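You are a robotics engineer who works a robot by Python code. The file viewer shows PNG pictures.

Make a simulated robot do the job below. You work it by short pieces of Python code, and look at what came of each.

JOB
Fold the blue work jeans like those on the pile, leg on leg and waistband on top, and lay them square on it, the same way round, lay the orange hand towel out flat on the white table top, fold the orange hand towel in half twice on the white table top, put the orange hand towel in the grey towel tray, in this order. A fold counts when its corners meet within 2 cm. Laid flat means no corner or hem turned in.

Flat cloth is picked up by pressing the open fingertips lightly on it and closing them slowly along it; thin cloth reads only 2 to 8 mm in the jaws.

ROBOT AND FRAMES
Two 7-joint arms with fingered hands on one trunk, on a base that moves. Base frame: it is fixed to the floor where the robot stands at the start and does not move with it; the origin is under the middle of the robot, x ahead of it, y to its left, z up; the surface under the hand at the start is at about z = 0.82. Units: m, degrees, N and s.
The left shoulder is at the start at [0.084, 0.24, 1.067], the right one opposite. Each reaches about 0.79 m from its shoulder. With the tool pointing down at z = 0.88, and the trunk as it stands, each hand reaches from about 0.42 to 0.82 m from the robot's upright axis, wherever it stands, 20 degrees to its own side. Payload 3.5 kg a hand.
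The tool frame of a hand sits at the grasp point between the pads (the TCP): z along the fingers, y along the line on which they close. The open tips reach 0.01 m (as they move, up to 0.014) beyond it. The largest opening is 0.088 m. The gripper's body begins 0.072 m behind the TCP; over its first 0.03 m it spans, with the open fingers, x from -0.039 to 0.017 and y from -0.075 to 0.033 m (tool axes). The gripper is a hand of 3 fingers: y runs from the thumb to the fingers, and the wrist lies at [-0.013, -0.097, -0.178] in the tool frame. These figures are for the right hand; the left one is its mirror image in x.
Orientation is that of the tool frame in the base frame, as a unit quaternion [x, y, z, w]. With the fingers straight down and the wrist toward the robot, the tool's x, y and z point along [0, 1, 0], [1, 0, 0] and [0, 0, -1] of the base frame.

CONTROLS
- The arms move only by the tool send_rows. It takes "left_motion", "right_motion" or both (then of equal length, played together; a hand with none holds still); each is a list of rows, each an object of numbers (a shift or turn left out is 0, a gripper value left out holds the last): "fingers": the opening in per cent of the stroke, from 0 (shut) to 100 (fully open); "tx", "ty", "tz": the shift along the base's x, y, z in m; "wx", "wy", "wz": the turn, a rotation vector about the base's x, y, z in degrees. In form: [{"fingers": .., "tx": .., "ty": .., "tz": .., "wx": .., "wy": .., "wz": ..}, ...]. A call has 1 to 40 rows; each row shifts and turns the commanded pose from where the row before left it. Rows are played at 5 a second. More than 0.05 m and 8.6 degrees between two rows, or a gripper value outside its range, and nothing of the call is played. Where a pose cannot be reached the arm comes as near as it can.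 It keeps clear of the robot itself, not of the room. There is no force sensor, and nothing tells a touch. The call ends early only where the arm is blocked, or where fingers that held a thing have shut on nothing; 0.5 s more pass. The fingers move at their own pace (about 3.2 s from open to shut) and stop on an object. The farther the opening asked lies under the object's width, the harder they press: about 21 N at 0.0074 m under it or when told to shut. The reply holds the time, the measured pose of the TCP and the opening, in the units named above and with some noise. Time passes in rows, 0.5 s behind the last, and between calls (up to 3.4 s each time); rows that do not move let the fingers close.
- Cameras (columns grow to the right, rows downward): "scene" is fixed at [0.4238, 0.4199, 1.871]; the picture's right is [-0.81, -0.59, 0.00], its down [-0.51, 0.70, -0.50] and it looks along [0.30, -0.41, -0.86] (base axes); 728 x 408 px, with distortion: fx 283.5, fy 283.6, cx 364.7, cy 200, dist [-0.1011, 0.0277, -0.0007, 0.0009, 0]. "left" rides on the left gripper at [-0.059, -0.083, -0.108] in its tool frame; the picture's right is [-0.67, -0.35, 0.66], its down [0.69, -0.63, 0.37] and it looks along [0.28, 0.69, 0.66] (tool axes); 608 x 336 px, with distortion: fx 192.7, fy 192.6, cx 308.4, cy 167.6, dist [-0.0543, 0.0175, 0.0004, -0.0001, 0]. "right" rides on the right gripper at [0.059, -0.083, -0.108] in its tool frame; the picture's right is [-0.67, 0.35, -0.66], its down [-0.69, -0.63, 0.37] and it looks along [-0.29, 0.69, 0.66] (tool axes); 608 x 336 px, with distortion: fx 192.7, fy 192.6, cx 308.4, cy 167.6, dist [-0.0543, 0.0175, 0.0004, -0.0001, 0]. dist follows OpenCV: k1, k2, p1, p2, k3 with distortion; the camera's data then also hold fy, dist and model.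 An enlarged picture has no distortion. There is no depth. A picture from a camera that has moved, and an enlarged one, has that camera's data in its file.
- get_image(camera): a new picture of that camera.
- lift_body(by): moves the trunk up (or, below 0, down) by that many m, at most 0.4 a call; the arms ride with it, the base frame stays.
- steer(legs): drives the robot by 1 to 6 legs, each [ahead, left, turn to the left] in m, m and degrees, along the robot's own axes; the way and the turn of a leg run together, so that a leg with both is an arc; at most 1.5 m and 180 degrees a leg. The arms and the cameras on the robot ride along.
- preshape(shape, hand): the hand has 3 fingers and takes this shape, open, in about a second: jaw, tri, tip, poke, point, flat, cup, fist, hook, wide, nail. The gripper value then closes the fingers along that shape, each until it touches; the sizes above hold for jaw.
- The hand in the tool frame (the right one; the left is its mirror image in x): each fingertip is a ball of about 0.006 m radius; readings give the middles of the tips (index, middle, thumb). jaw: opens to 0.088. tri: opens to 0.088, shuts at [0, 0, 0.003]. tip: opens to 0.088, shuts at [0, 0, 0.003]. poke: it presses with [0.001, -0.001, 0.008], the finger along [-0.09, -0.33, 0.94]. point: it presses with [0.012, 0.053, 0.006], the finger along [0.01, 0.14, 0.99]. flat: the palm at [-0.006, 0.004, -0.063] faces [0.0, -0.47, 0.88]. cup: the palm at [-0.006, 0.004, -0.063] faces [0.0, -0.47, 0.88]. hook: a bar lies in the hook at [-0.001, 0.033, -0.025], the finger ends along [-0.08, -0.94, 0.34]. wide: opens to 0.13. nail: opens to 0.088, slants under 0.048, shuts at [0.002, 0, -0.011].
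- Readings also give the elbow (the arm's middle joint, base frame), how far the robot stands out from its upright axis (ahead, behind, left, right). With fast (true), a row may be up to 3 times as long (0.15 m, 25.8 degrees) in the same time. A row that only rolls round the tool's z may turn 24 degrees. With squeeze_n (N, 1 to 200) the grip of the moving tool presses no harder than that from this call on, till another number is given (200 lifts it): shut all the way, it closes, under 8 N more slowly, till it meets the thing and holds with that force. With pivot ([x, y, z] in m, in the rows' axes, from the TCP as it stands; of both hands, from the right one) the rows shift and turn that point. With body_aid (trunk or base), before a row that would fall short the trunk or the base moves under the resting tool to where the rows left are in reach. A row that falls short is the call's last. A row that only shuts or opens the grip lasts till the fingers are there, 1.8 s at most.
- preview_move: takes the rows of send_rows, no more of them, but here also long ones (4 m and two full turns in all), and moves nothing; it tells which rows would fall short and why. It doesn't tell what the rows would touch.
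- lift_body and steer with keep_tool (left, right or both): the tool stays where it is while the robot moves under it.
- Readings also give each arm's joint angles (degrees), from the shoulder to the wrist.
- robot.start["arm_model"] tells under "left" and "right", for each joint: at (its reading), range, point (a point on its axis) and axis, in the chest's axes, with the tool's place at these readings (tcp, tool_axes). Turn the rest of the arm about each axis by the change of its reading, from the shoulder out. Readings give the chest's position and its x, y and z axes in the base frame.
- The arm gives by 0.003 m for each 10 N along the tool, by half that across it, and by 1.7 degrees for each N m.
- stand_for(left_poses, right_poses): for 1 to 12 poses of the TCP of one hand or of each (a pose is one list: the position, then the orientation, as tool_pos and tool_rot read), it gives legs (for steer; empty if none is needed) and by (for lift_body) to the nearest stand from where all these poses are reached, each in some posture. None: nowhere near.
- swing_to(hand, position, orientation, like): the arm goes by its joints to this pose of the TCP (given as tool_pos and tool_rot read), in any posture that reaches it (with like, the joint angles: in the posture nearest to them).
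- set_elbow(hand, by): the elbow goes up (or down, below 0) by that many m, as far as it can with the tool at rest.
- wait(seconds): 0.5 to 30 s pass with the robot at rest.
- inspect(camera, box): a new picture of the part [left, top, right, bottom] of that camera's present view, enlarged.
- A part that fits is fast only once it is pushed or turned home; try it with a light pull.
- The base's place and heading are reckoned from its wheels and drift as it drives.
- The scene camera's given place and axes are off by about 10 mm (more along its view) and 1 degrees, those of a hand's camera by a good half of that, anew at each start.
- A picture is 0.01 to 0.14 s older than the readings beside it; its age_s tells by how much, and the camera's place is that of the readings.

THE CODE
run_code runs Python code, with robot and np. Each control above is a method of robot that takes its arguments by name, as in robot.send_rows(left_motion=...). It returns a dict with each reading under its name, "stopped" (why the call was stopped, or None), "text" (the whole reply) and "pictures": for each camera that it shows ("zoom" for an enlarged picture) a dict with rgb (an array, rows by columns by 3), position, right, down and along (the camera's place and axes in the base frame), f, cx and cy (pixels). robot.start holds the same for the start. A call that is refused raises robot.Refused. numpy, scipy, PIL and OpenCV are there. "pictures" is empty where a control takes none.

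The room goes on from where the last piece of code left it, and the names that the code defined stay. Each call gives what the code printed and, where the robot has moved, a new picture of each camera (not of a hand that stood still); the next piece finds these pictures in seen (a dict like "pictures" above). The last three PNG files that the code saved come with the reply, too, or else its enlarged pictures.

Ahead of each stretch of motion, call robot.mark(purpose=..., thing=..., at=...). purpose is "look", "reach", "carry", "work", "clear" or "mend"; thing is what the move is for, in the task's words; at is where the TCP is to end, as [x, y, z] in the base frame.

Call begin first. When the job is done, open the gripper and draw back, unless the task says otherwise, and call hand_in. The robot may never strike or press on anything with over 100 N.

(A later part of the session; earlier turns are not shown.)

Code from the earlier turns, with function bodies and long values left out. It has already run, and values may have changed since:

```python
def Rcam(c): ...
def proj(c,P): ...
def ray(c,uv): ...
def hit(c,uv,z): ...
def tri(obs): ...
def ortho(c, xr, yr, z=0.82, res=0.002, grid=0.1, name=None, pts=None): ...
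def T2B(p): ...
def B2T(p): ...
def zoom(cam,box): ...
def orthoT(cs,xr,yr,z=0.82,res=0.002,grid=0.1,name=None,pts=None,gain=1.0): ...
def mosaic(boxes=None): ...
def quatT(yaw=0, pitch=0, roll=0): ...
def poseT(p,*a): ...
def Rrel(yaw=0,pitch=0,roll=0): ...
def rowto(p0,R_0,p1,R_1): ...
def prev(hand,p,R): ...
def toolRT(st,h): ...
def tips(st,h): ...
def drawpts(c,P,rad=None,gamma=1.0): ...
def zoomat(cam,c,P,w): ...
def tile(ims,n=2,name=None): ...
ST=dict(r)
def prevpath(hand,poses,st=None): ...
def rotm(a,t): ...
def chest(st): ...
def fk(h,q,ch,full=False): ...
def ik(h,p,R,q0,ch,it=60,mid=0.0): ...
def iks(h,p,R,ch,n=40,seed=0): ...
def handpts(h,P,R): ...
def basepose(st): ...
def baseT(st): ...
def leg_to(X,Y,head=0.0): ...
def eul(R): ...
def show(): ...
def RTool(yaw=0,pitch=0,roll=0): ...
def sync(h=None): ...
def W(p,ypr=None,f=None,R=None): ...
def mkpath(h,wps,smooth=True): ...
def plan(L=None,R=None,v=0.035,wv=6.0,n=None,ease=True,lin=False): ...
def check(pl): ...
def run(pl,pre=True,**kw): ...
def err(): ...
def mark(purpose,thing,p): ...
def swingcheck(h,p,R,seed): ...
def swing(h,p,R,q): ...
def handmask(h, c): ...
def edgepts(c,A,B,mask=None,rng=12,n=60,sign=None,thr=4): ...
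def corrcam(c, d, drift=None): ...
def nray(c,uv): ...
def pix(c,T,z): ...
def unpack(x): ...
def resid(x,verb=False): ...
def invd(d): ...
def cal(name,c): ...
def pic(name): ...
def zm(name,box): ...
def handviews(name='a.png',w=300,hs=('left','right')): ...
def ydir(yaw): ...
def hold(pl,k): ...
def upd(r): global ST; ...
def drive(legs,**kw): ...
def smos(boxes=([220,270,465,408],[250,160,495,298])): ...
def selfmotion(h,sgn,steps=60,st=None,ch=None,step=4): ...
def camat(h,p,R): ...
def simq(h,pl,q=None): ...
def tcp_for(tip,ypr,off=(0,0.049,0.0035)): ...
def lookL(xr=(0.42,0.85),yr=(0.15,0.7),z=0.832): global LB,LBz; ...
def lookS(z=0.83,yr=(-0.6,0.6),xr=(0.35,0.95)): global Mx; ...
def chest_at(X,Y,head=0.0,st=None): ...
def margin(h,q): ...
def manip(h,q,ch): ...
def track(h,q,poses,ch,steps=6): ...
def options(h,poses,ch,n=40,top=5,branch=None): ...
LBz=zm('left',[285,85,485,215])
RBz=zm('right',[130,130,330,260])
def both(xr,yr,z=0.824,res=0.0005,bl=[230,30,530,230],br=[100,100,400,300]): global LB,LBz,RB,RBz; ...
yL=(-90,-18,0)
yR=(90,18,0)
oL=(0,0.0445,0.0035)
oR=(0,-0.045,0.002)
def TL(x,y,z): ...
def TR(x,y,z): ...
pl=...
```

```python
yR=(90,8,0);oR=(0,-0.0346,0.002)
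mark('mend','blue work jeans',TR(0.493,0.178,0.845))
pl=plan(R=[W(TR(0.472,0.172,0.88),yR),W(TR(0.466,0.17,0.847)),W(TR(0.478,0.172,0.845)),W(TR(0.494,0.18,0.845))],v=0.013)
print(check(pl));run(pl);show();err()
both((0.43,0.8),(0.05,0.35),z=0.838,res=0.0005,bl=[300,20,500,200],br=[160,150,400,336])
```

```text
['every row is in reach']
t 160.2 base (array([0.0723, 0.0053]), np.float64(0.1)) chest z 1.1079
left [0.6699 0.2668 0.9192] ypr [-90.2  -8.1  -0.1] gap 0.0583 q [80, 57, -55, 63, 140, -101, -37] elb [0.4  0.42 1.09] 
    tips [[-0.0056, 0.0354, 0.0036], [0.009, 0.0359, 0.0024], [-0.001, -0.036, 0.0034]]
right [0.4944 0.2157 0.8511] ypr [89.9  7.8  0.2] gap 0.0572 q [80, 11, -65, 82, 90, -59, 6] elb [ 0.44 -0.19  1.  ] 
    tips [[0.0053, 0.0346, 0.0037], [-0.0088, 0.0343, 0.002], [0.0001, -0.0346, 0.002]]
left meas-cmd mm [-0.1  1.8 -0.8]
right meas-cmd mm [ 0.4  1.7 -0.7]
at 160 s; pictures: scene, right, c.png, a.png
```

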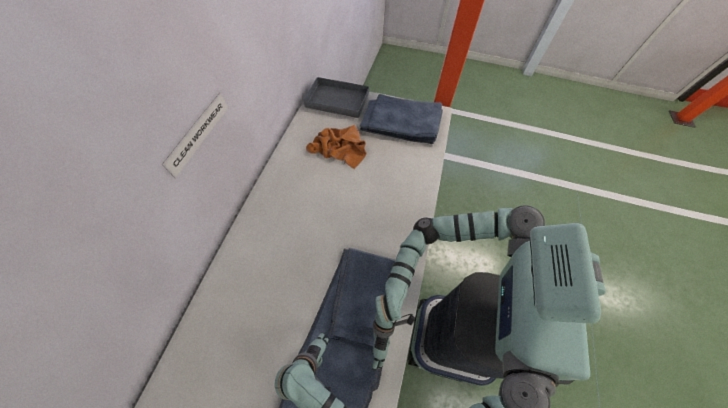

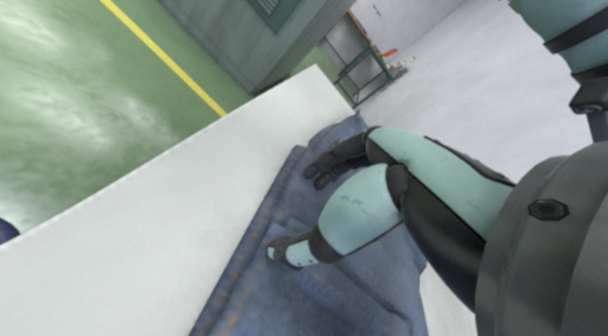

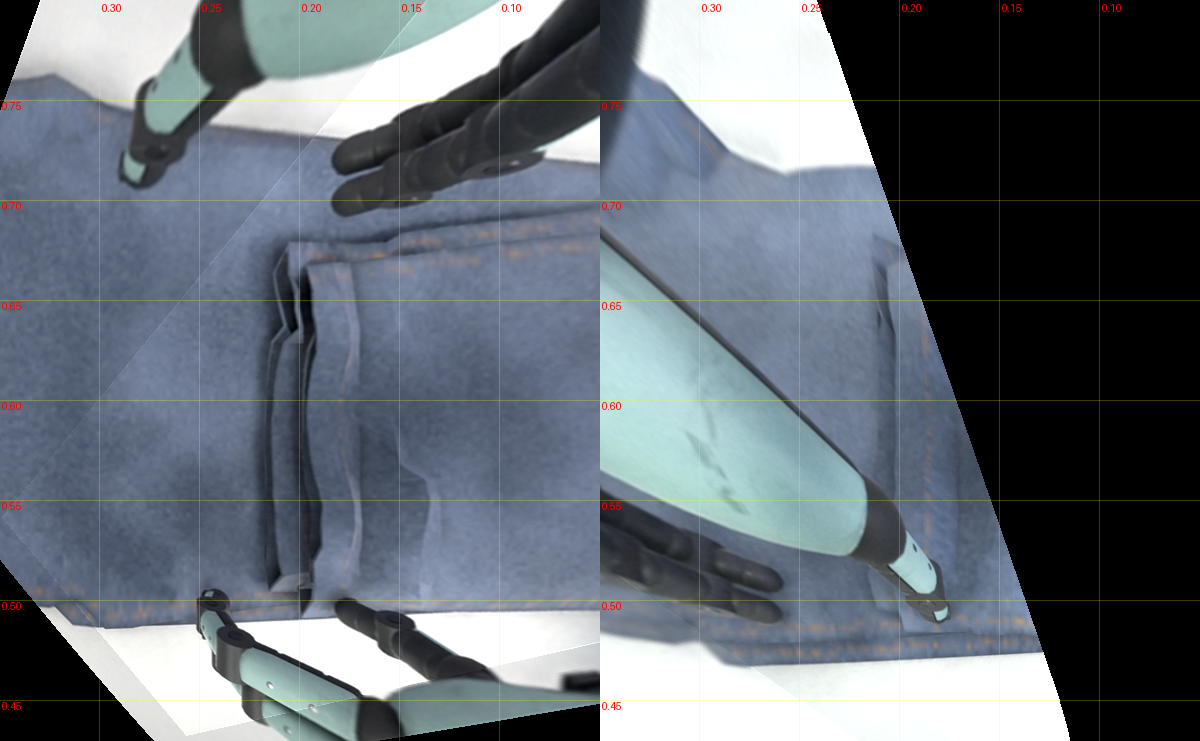

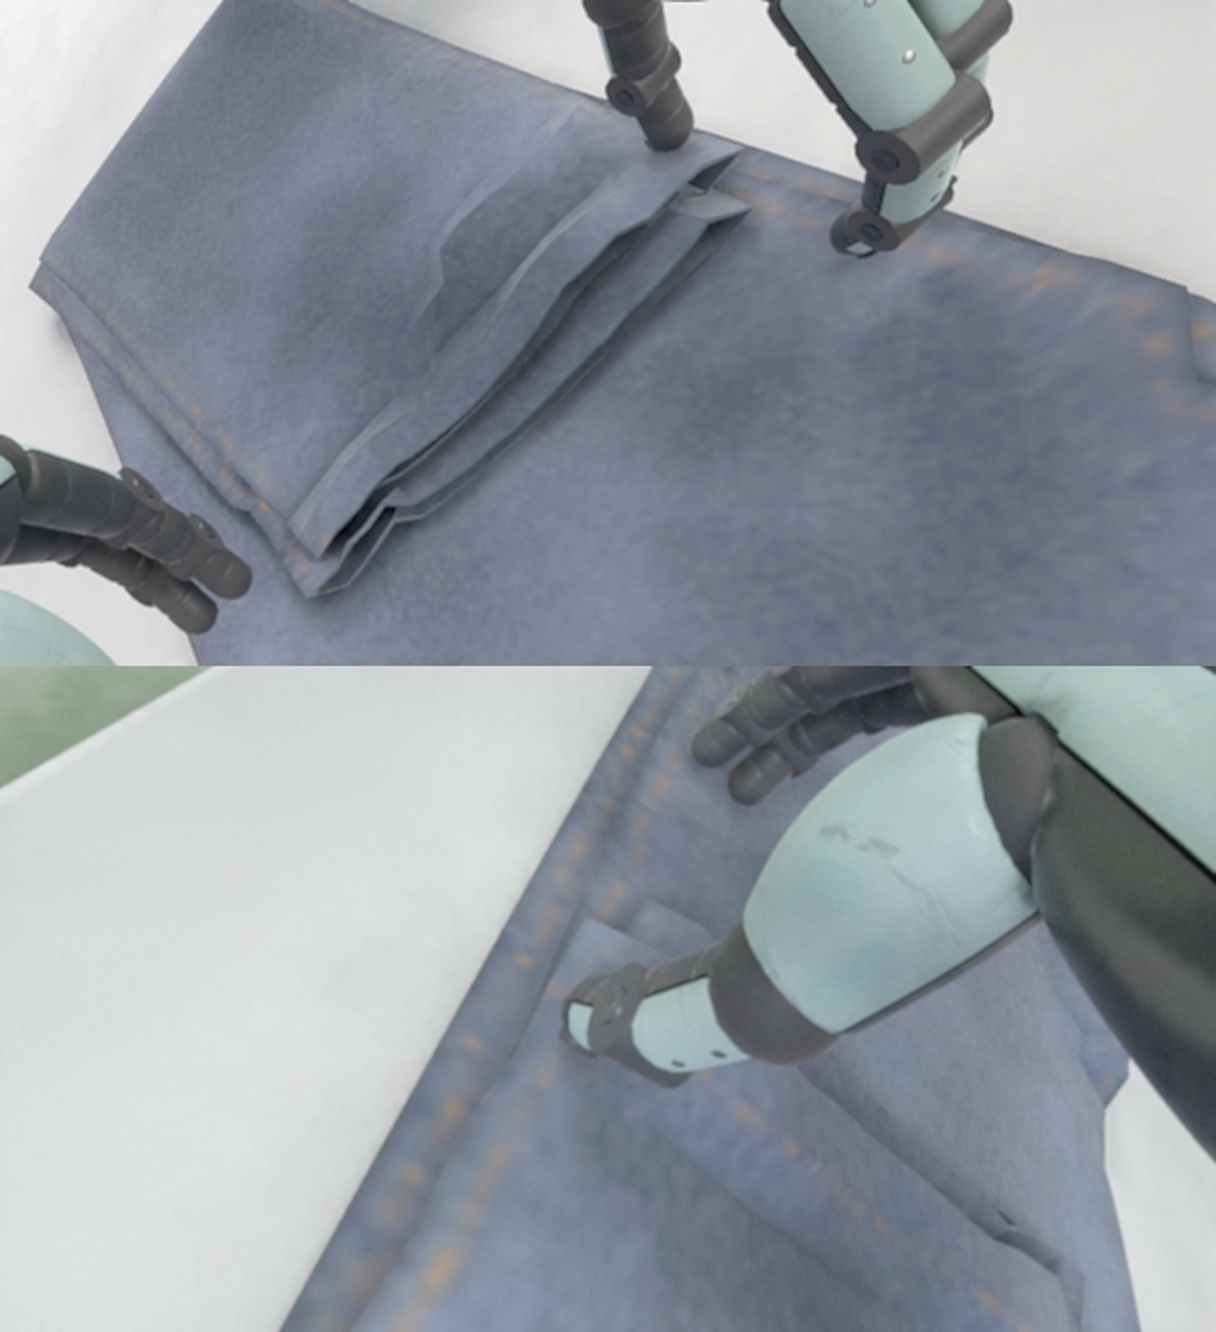

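```python
for n,a,b in (('top out',(369,76),(294,126)),('low out',(375,104),(324.5,117.5)),('low in',(155,299),(541,306))):
    P,e=tri([(LBz,a),(RBz,b)]);print(n,B2T(P).round(4),np.round(e,4))
print(B2T(tips(ST,'right')).round(4))
```

```text
top out [0.4888 0.1986 0.8344] [0.0027 0.0027]
low out [0.5008 0.214  0.8331] [0.0022 0.0022]
low in [0.6762 0.2098 0.8413] [0.0008 0.0008]
[[0.4891 0.2504 0.8522]
 [0.5032 0.2499 0.8538]
 [0.4942 0.1817 0.8444]]
at 160 s; pictures: none, as the robot has not moved
```

```python
pC=np.array([0.657,0.178,0.8485])
mark('mend','blue work jeans',pC)
pl=plan(L=[W([0.66,0.21,0.90],(-50,-3,0),45),W(pC+[0,0,0.025],(-10,0,0),36),W(pC,(-10,0,0),36)],R=[W([0.492,0.20,0.885],(90,6,0)),W([0.50,0.15,0.92],(90,5,0)),W([0.505,0.13,0.925],(90,5,0))],v=0.02,wv=7.5)
print(check(pl));run(pl);show();err()
both((0.55,0.8),(0.05,0.35),z=0.842,res=0.0005,bl=[220,120,440,280],br=[220,150,460,336])
```

```text
['every row is in reach']
t 163.4 base (array([0.0723, 0.0053]), np.float64(0.1)) chest z 1.1088
left [0.6571 0.1803 0.8481] ypr [-10.1   0.2  -0. ] gap 0.0333 q [76, 60, -71, 102, 69, -69, 79] elb [0.39 0.43 1.08] 
    tips [[-0.0052, 0.0221, 0.0033], [0.0092, 0.0221, 0.0029], [0.0004, -0.0227, 0.0019]]
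right [0.5053 0.1322 0.9242] ypr [89.9  4.9 -0. ] gap 0.0572 q [84, 27, -61, 97, 102, -69, 11] elb [ 0.45 -0.26  1.05] 
    tips [[0.0053, 0.0346, 0.0037], [-0.0088, 0.0343, 0.002], [0.0001, -0.0346, 0.002]]
left meas-cmd mm [ 0.1  2.3 -0.4]
right meas-cmd mm [ 0.3  2.2 -0.8]
at 163 s; pictures: scene, right, left, c.png, a.png
```

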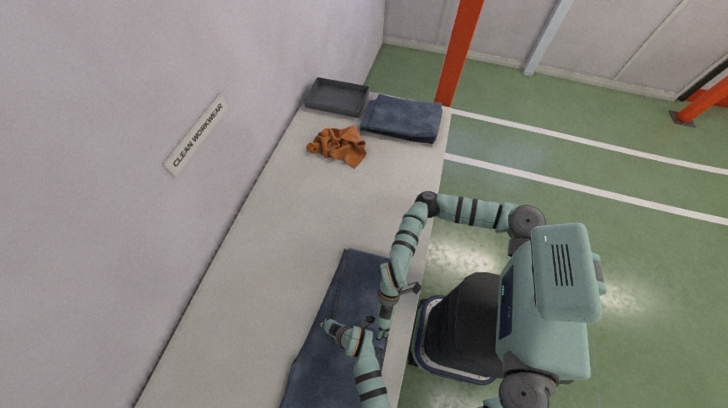

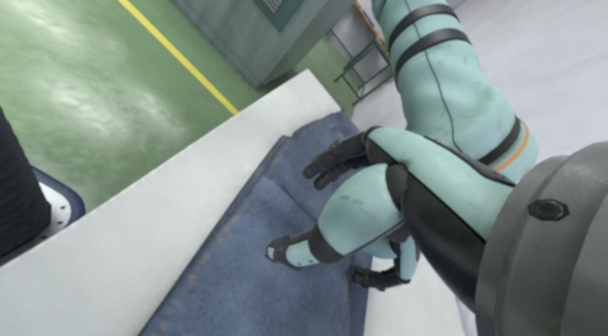

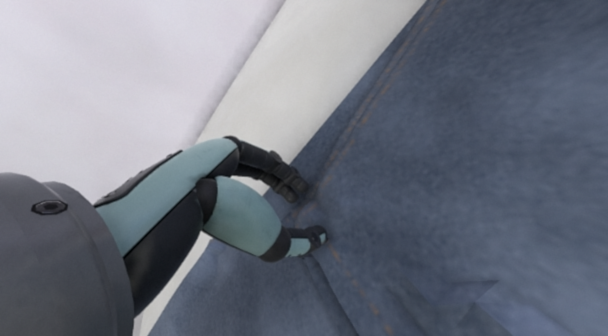

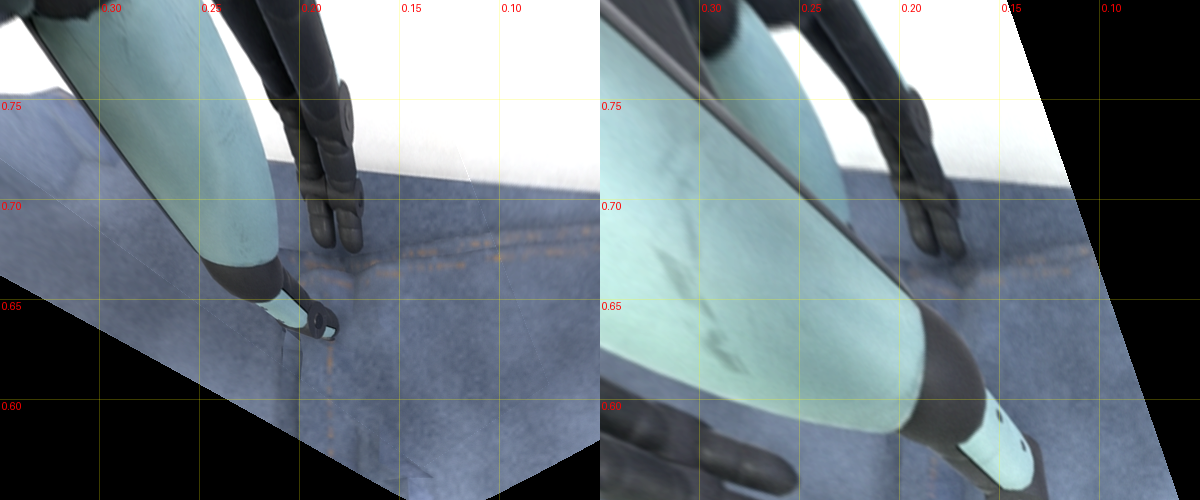

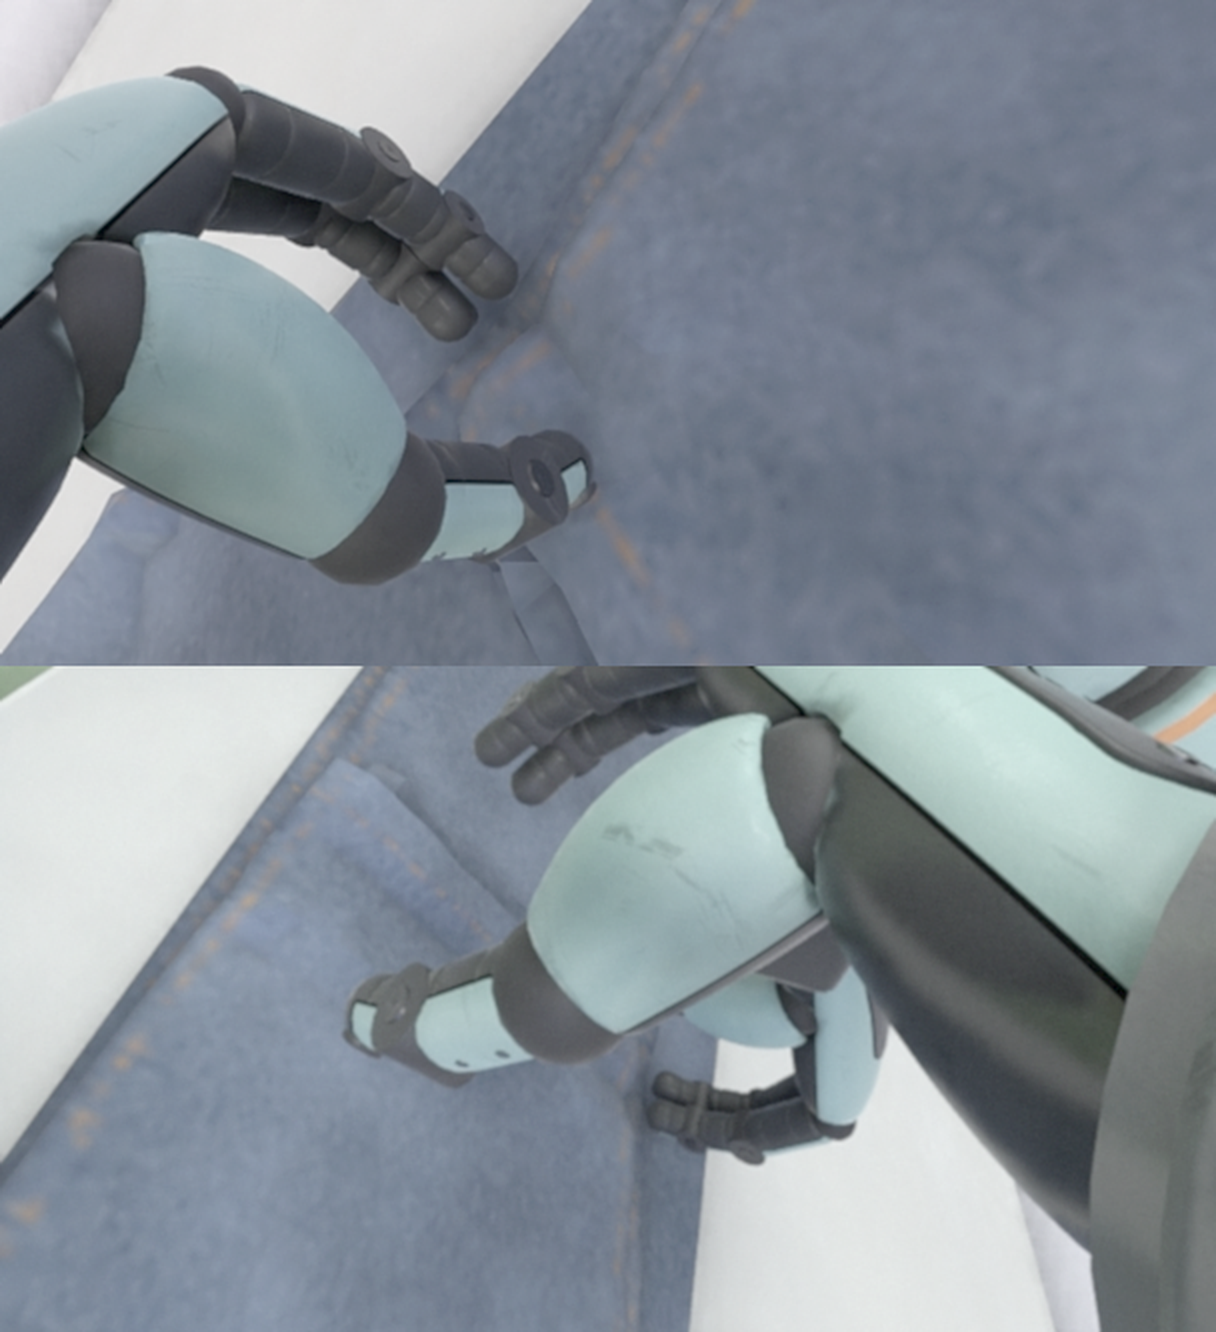

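```python
pC=np.array([0.655,0.180,0.8435])
run(plan(L=[W(pC)],n=2));err()
run(hold(plan(L=[W(pC+[-0.004,0,0],None,4)],n=7,ease=False),3),squeeze_n=10);show();err()
both((0.55,0.8),(0.05,0.35),z=0.838,res=0.0005,bl=[220,120,440,280],br=[220,150,460,336])
```

```text
left meas-cmd mm [-0.5  2.4 -0.4]
right meas-cmd mm [ 0.3  1.8 -1. ]
t 166.9 base (array([0.0723, 0.0053]), np.float64(0.1)) chest z 1.1088
left [0.651  0.1822 0.843 ] ypr [-10.1   0.2  -0. ] gap 0.0065 q [75, 61, -71, 104, 68, -69, 80] elb [0.38 0.44 1.08] 
    tips [[-0.0052, 0.0045, 0.002], [0.0086, 0.0053, 0.0013], [-0.0006, -0.0025, -0.0004]]
right [0.5052 0.1318 0.924 ] ypr [89.9  4.9  0.1] gap 0.0572 q [84, 27, -61, 97, 101, -69, 11] elb [ 0.45 -0.26  1.05] 
    tips [[0.0053, 0.0346, 0.0037], [-0.0088, 0.0343, 0.002], [0.0001, -0.0346, 0.002]]
left meas-cmd mm [-0.   2.2 -0.5]
right meas-cmd mm [ 0.2  1.8 -1. ]
at 167 s; pictures: scene, left, c.png, a.png
```

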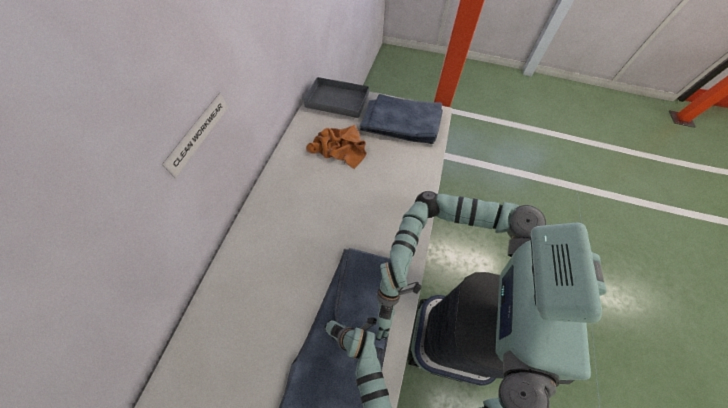

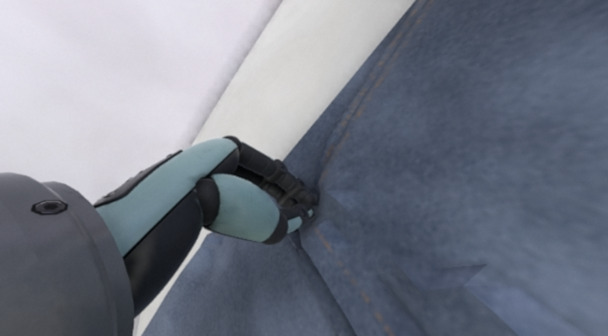

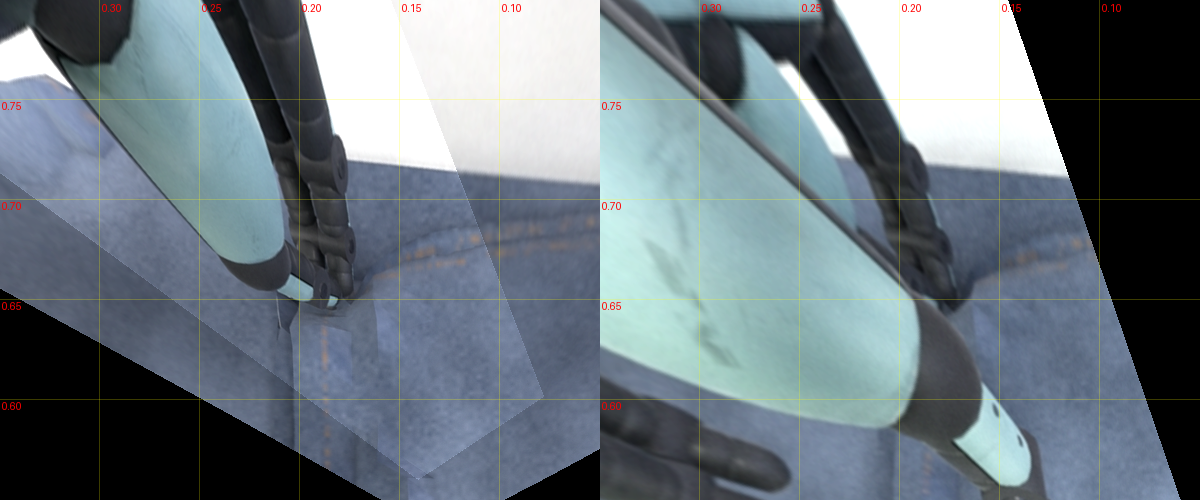

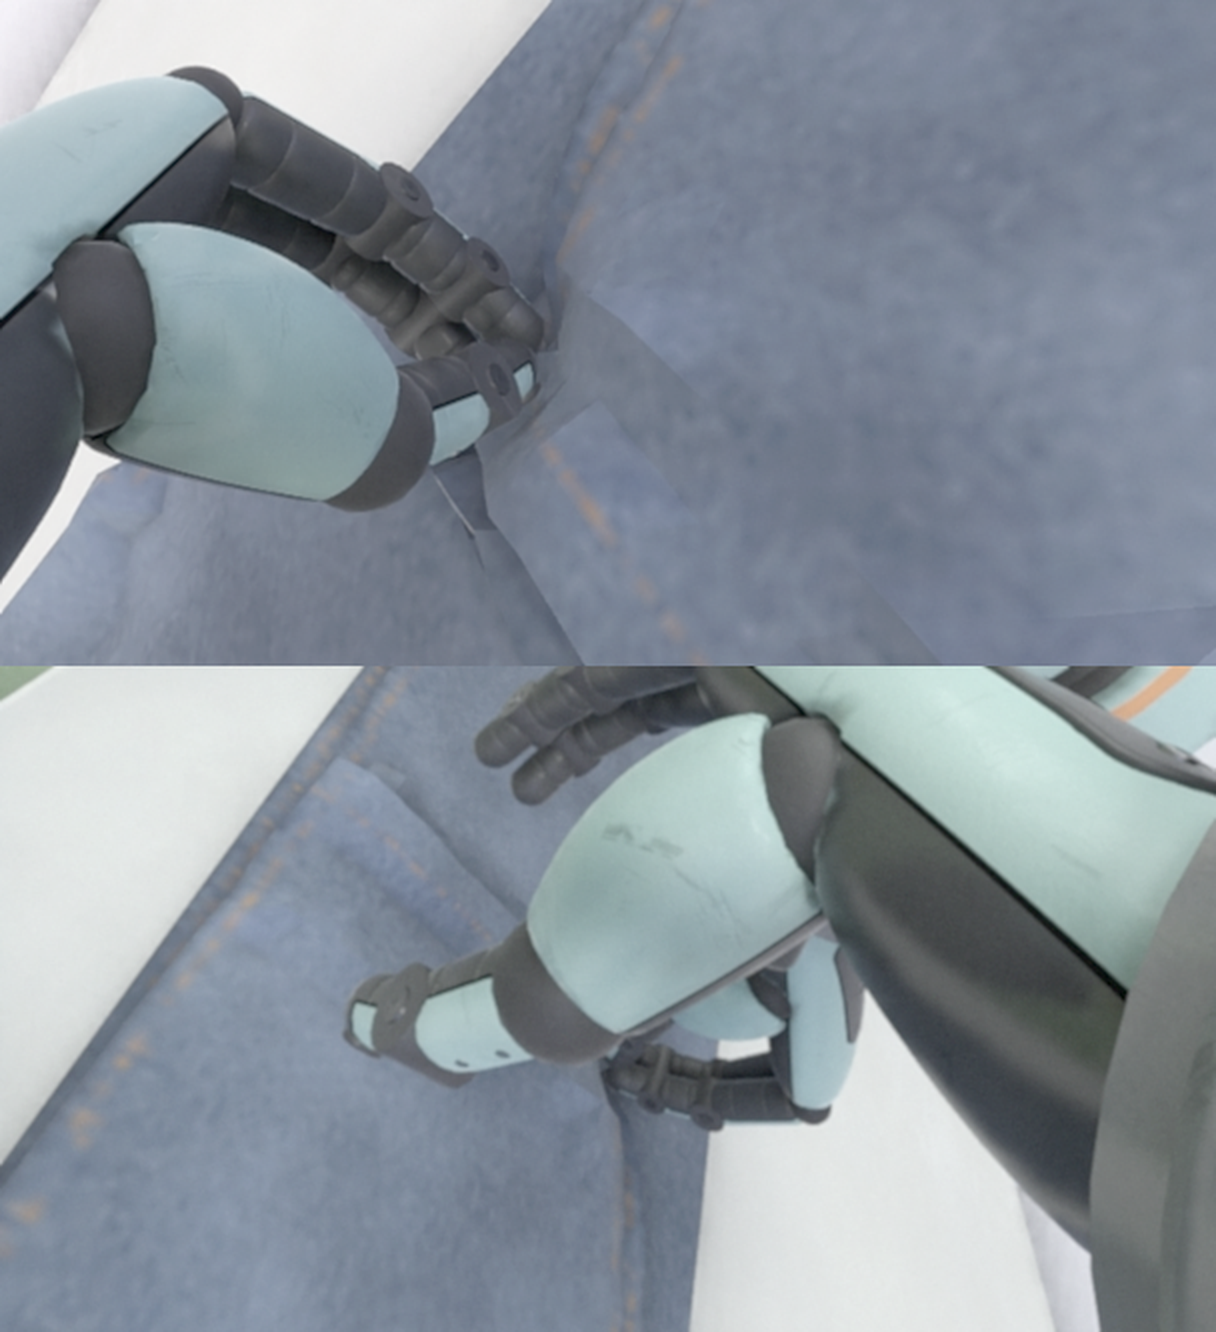

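```python
pl=plan(L=[W([0.652,0.181,0.841],None,8),W([0.675,0.190,0.8405],None,14)],n=6,ease=False);run(pl);err()
mark('reach','blue work jeans',[0.68,0.27,0.92])
pl=plan(L=[W([0.678,0.195,0.87],(-20,0,0),35),W([0.675,0.27,0.92],(-90,-5,0),66)],R=[W([0.515,0.16,0.925]),W([0.535,0.22,0.92])],v=0.03,wv=7.5);run(pl);show()
both((0.43,0.8),(0.05,0.35),z=0.835,res=0.0005,bl=[280,30,500,230],br=[160,190,400,336])
```

```text
left meas-cmd mm [ 0.2  2.1 -0.5]
right meas-cmd mm [ 0.2  1.8 -1. ]
t 171.6 base (array([0.0723, 0.0053]), np.float64(0.1)) chest z 1.1088
left [0.6753 0.2715 0.9195] ypr [-90.1  -4.5  -0. ] gap 0.0555 q [80, 56, -55, 60, 144, -101, -41] elb [0.4  0.42 1.09] 
    tips [[-0.0052, 0.0351, 0.0029], [0.0092, 0.0347, 0.0027], [0.0012, -0.0362, 0.0023]]
right [0.5352 0.2216 0.9194] ypr [89.9  4.9  0.1] gap 0.0572 q [90, 10, -61, 71, 102, -68, 2] elb [ 0.45 -0.16  1.06] 
    tips [[0.0053, 0.0346, 0.0037], [-0.0088, 0.0343, 0.002], [0.0001, -0.0346, 0.002]]
at 172 s; pictures: scene, right, left, c.png, a.png
```

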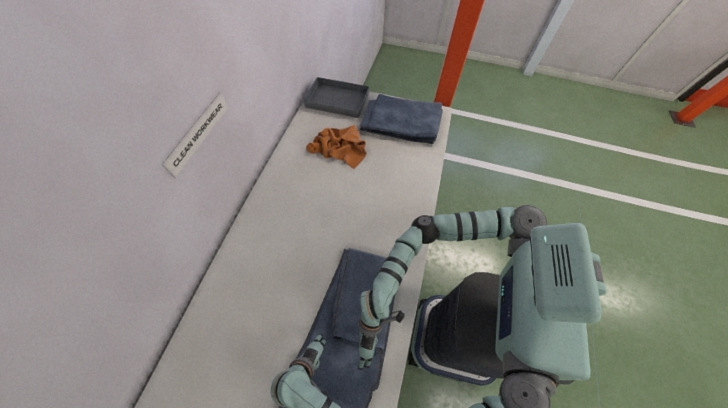

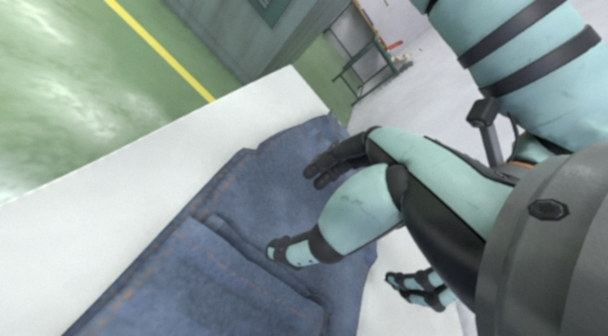

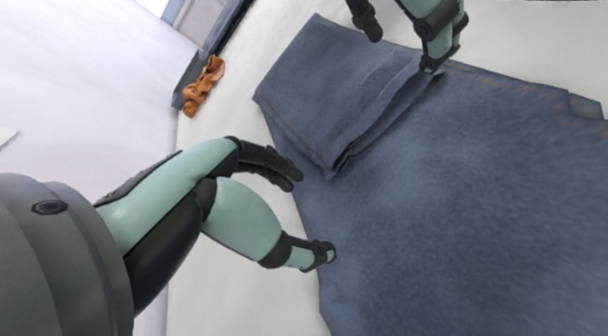

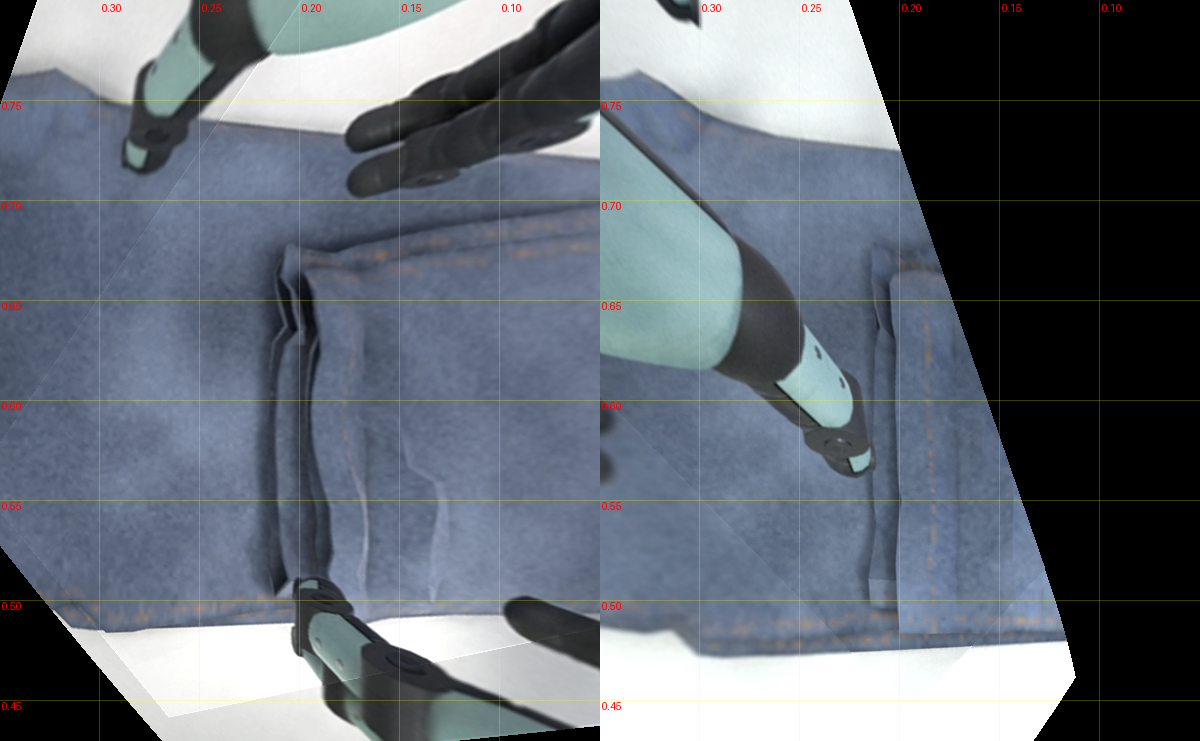

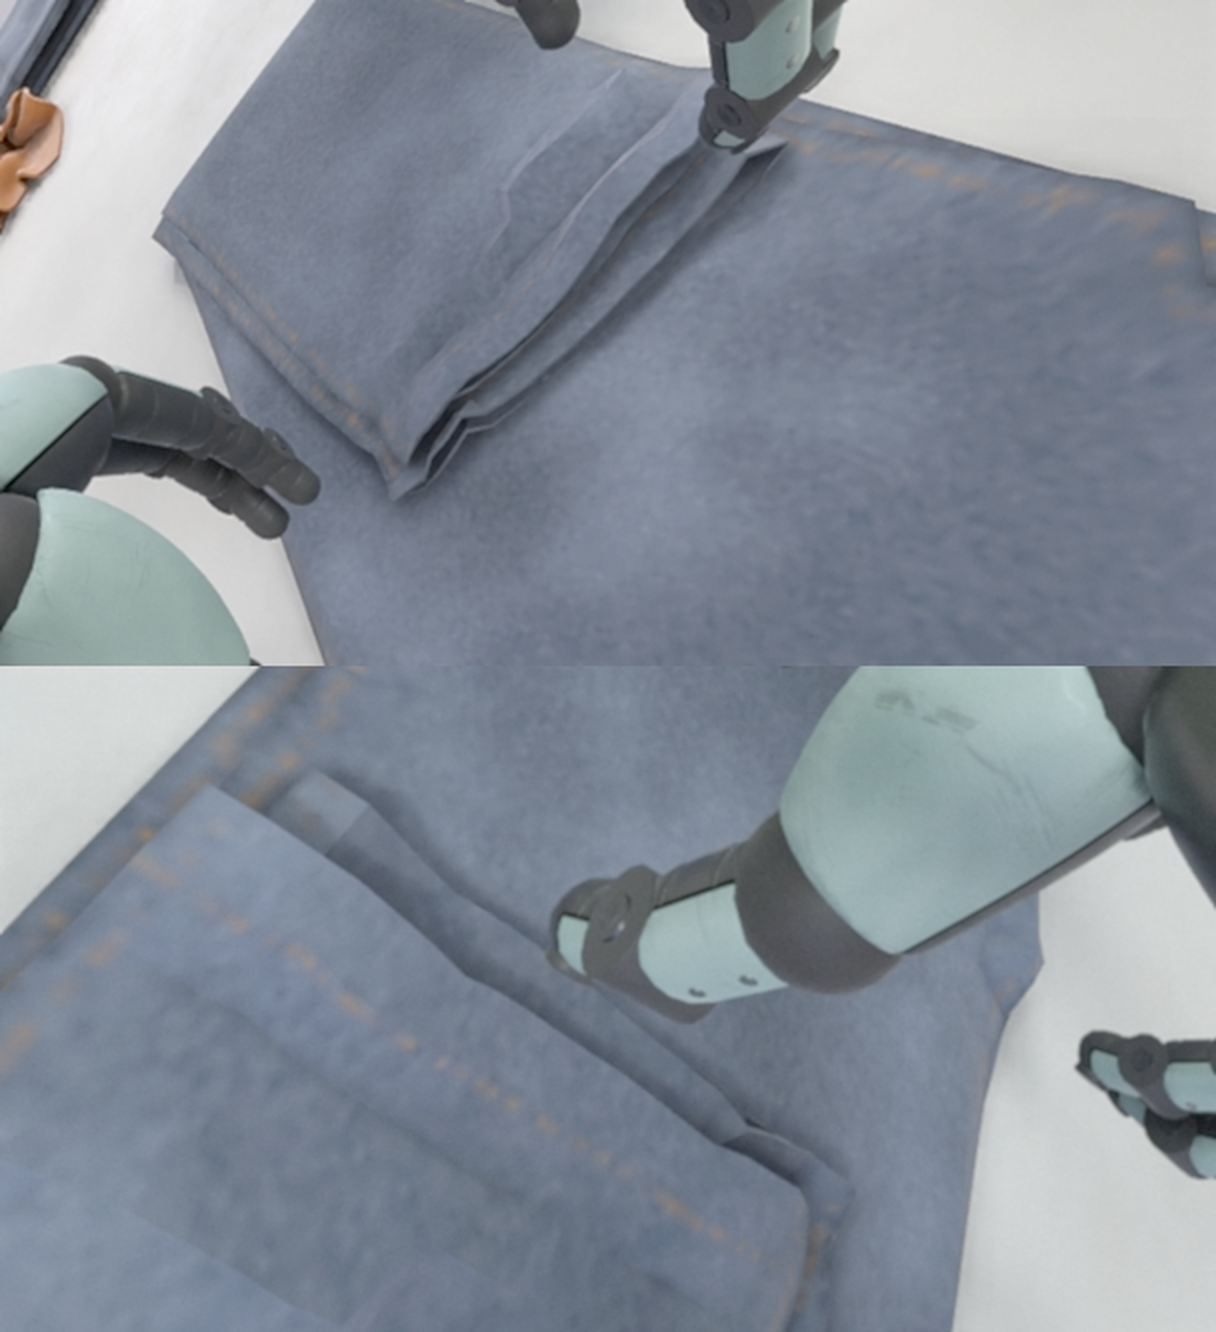

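```python
mark('reach','blue work jeans',[0.735,0.56,0.83])
drive([leg_to(0.155,0.37,0.0)]);show();err();sync()
both((0.5,0.85),(0.35,0.7),z=0.826,res=0.0006,bl=[270,60,560,300],br=[100,120,400,336])
```

```text
t 174.0 base (array([0.1535, 0.374 ]), np.float64(0.8)) chest z 1.1089
left [0.7563 0.6417 0.9202] ypr [-89.7  -5.   -0. ] gap 0.0555 q [80, 56, -56, 60, 143, -101, -41] elb [0.48 0.79 1.09] 
    tips [[-0.0052, 0.0351, 0.0029], [0.0092, 0.0347, 0.0027], [0.0012, -0.0362, 0.0023]]
right [0.617  0.5909 0.9198] ypr [90.2  5.   0. ] gap 0.0572 q [90, 10, -61, 71, 102, -68, 2] elb [0.53 0.21 1.06] 
    tips [[0.0053, 0.0346, 0.0037], [-0.0088, 0.0343, 0.002], [0.0001, -0.0346, 0.002]]
left meas-cmd mm [ 3.4 -4.4  0.2]
right meas-cmd mm [ 3.4 -3.5 -0.2]
at 174 s; pictures: scene, right, left, c.png, a.png
```

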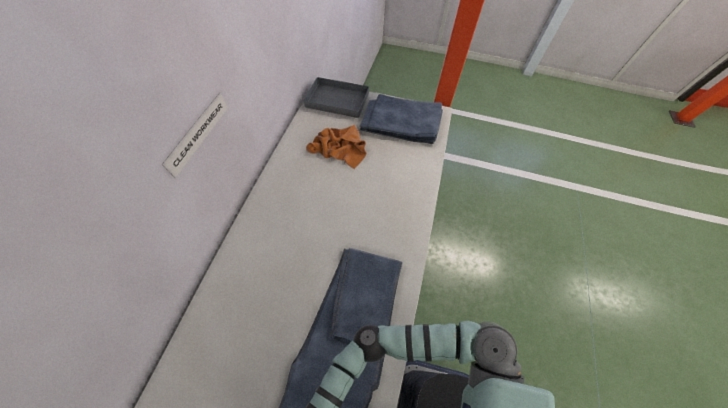

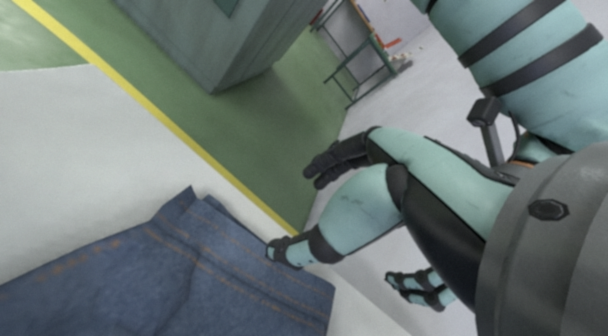

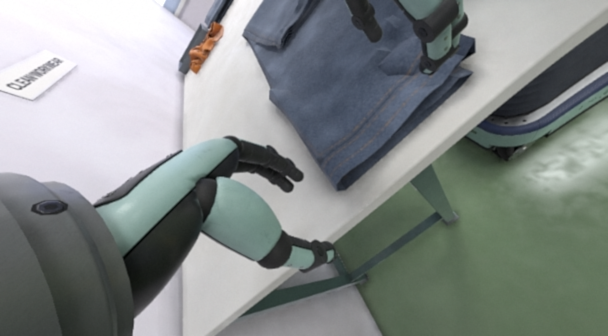

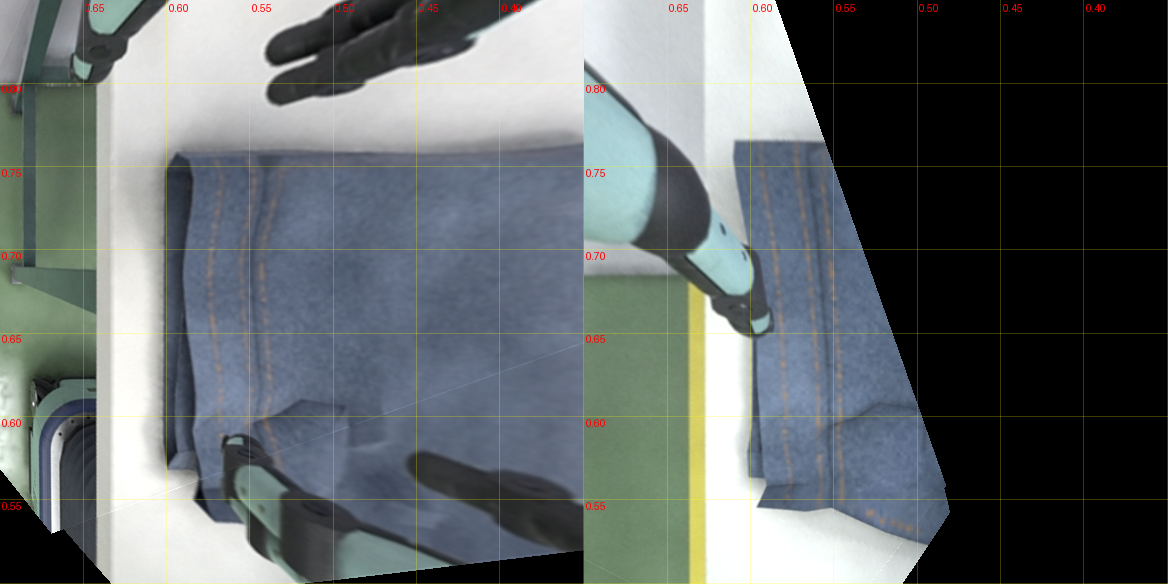

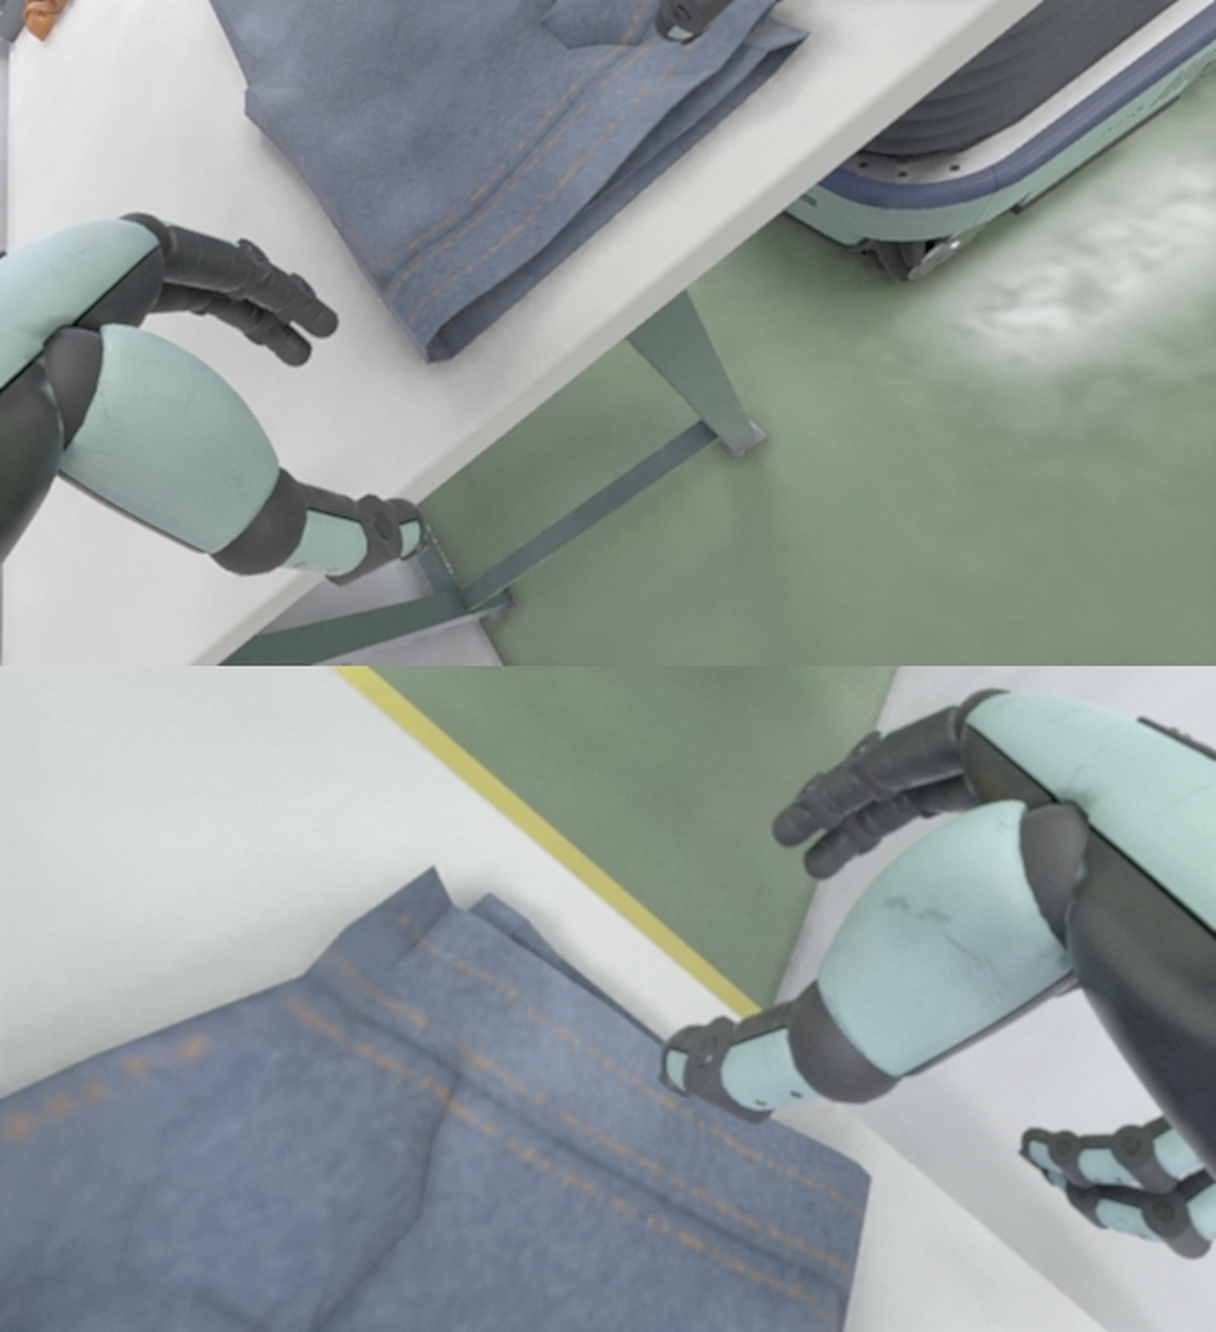

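```python
yR=(90,8,0);oR=(0,-0.0346,0.002)
pLw=np.array([0.726,0.574,0.8295])
mark('work','blue work jeans',pLw)
pl=plan(L=[W(pLw+[0.005,0.02,0.07],(-90,3,0)),W(pLw+[0,0,0.05],(-90,5,0)),W(pLw+[0,0,0.04]),W(pLw+[0,0,0.035])],
        R=[W(TR(0.535,0.572,0.88),yR),W(TR(0.524,0.574,0.834)),W(TR(0.538,0.575,0.830)),W(TR(0.560,0.579,0.830))],v=0.014)
print(check(pl));run(pl)
pl=plan(L=[W(pLw+[0,0,0.012]),W(pLw)],n=6);run(pl);show();err()
both((0.5,0.85),(0.35,0.7),z=0.826,res=0.0006,bl=[240,20,560,300],br=[140,120,420,336])
```

```text
['every row is in reach']
t 179.1 base (array([0.1535, 0.3738]), np.float64(0.8)) chest z 1.109
left [0.7259 0.576  0.8326] ypr [-89.8   5.1   0. ] gap 0.0566 q [66, 52, -51, 69, 136, -84, -47] elb [0.47 0.79 1.02] 
    tips [[-0.0052, 0.0351, 0.0029], [0.0092, 0.0347, 0.0027], [0.0012, -0.0362, 0.0023]]
right [0.5595 0.6149 0.8361] ypr [89.9  7.9 -0. ] gap 0.0581 q [80, 6, -68, 77, 86, -56, 7] elb [0.51 0.21 1.  ] 
    tips [[0.0053, 0.0346, 0.0037], [-0.0088, 0.0343, 0.002], [0.0001, -0.036, 0.0022]]
left meas-cmd mm [-0.1  2.   3.1]
right meas-cmd mm [-0.5  1.9 -0.7]
at 179 s; pictures: scene, right, left, c.png, a.png
```

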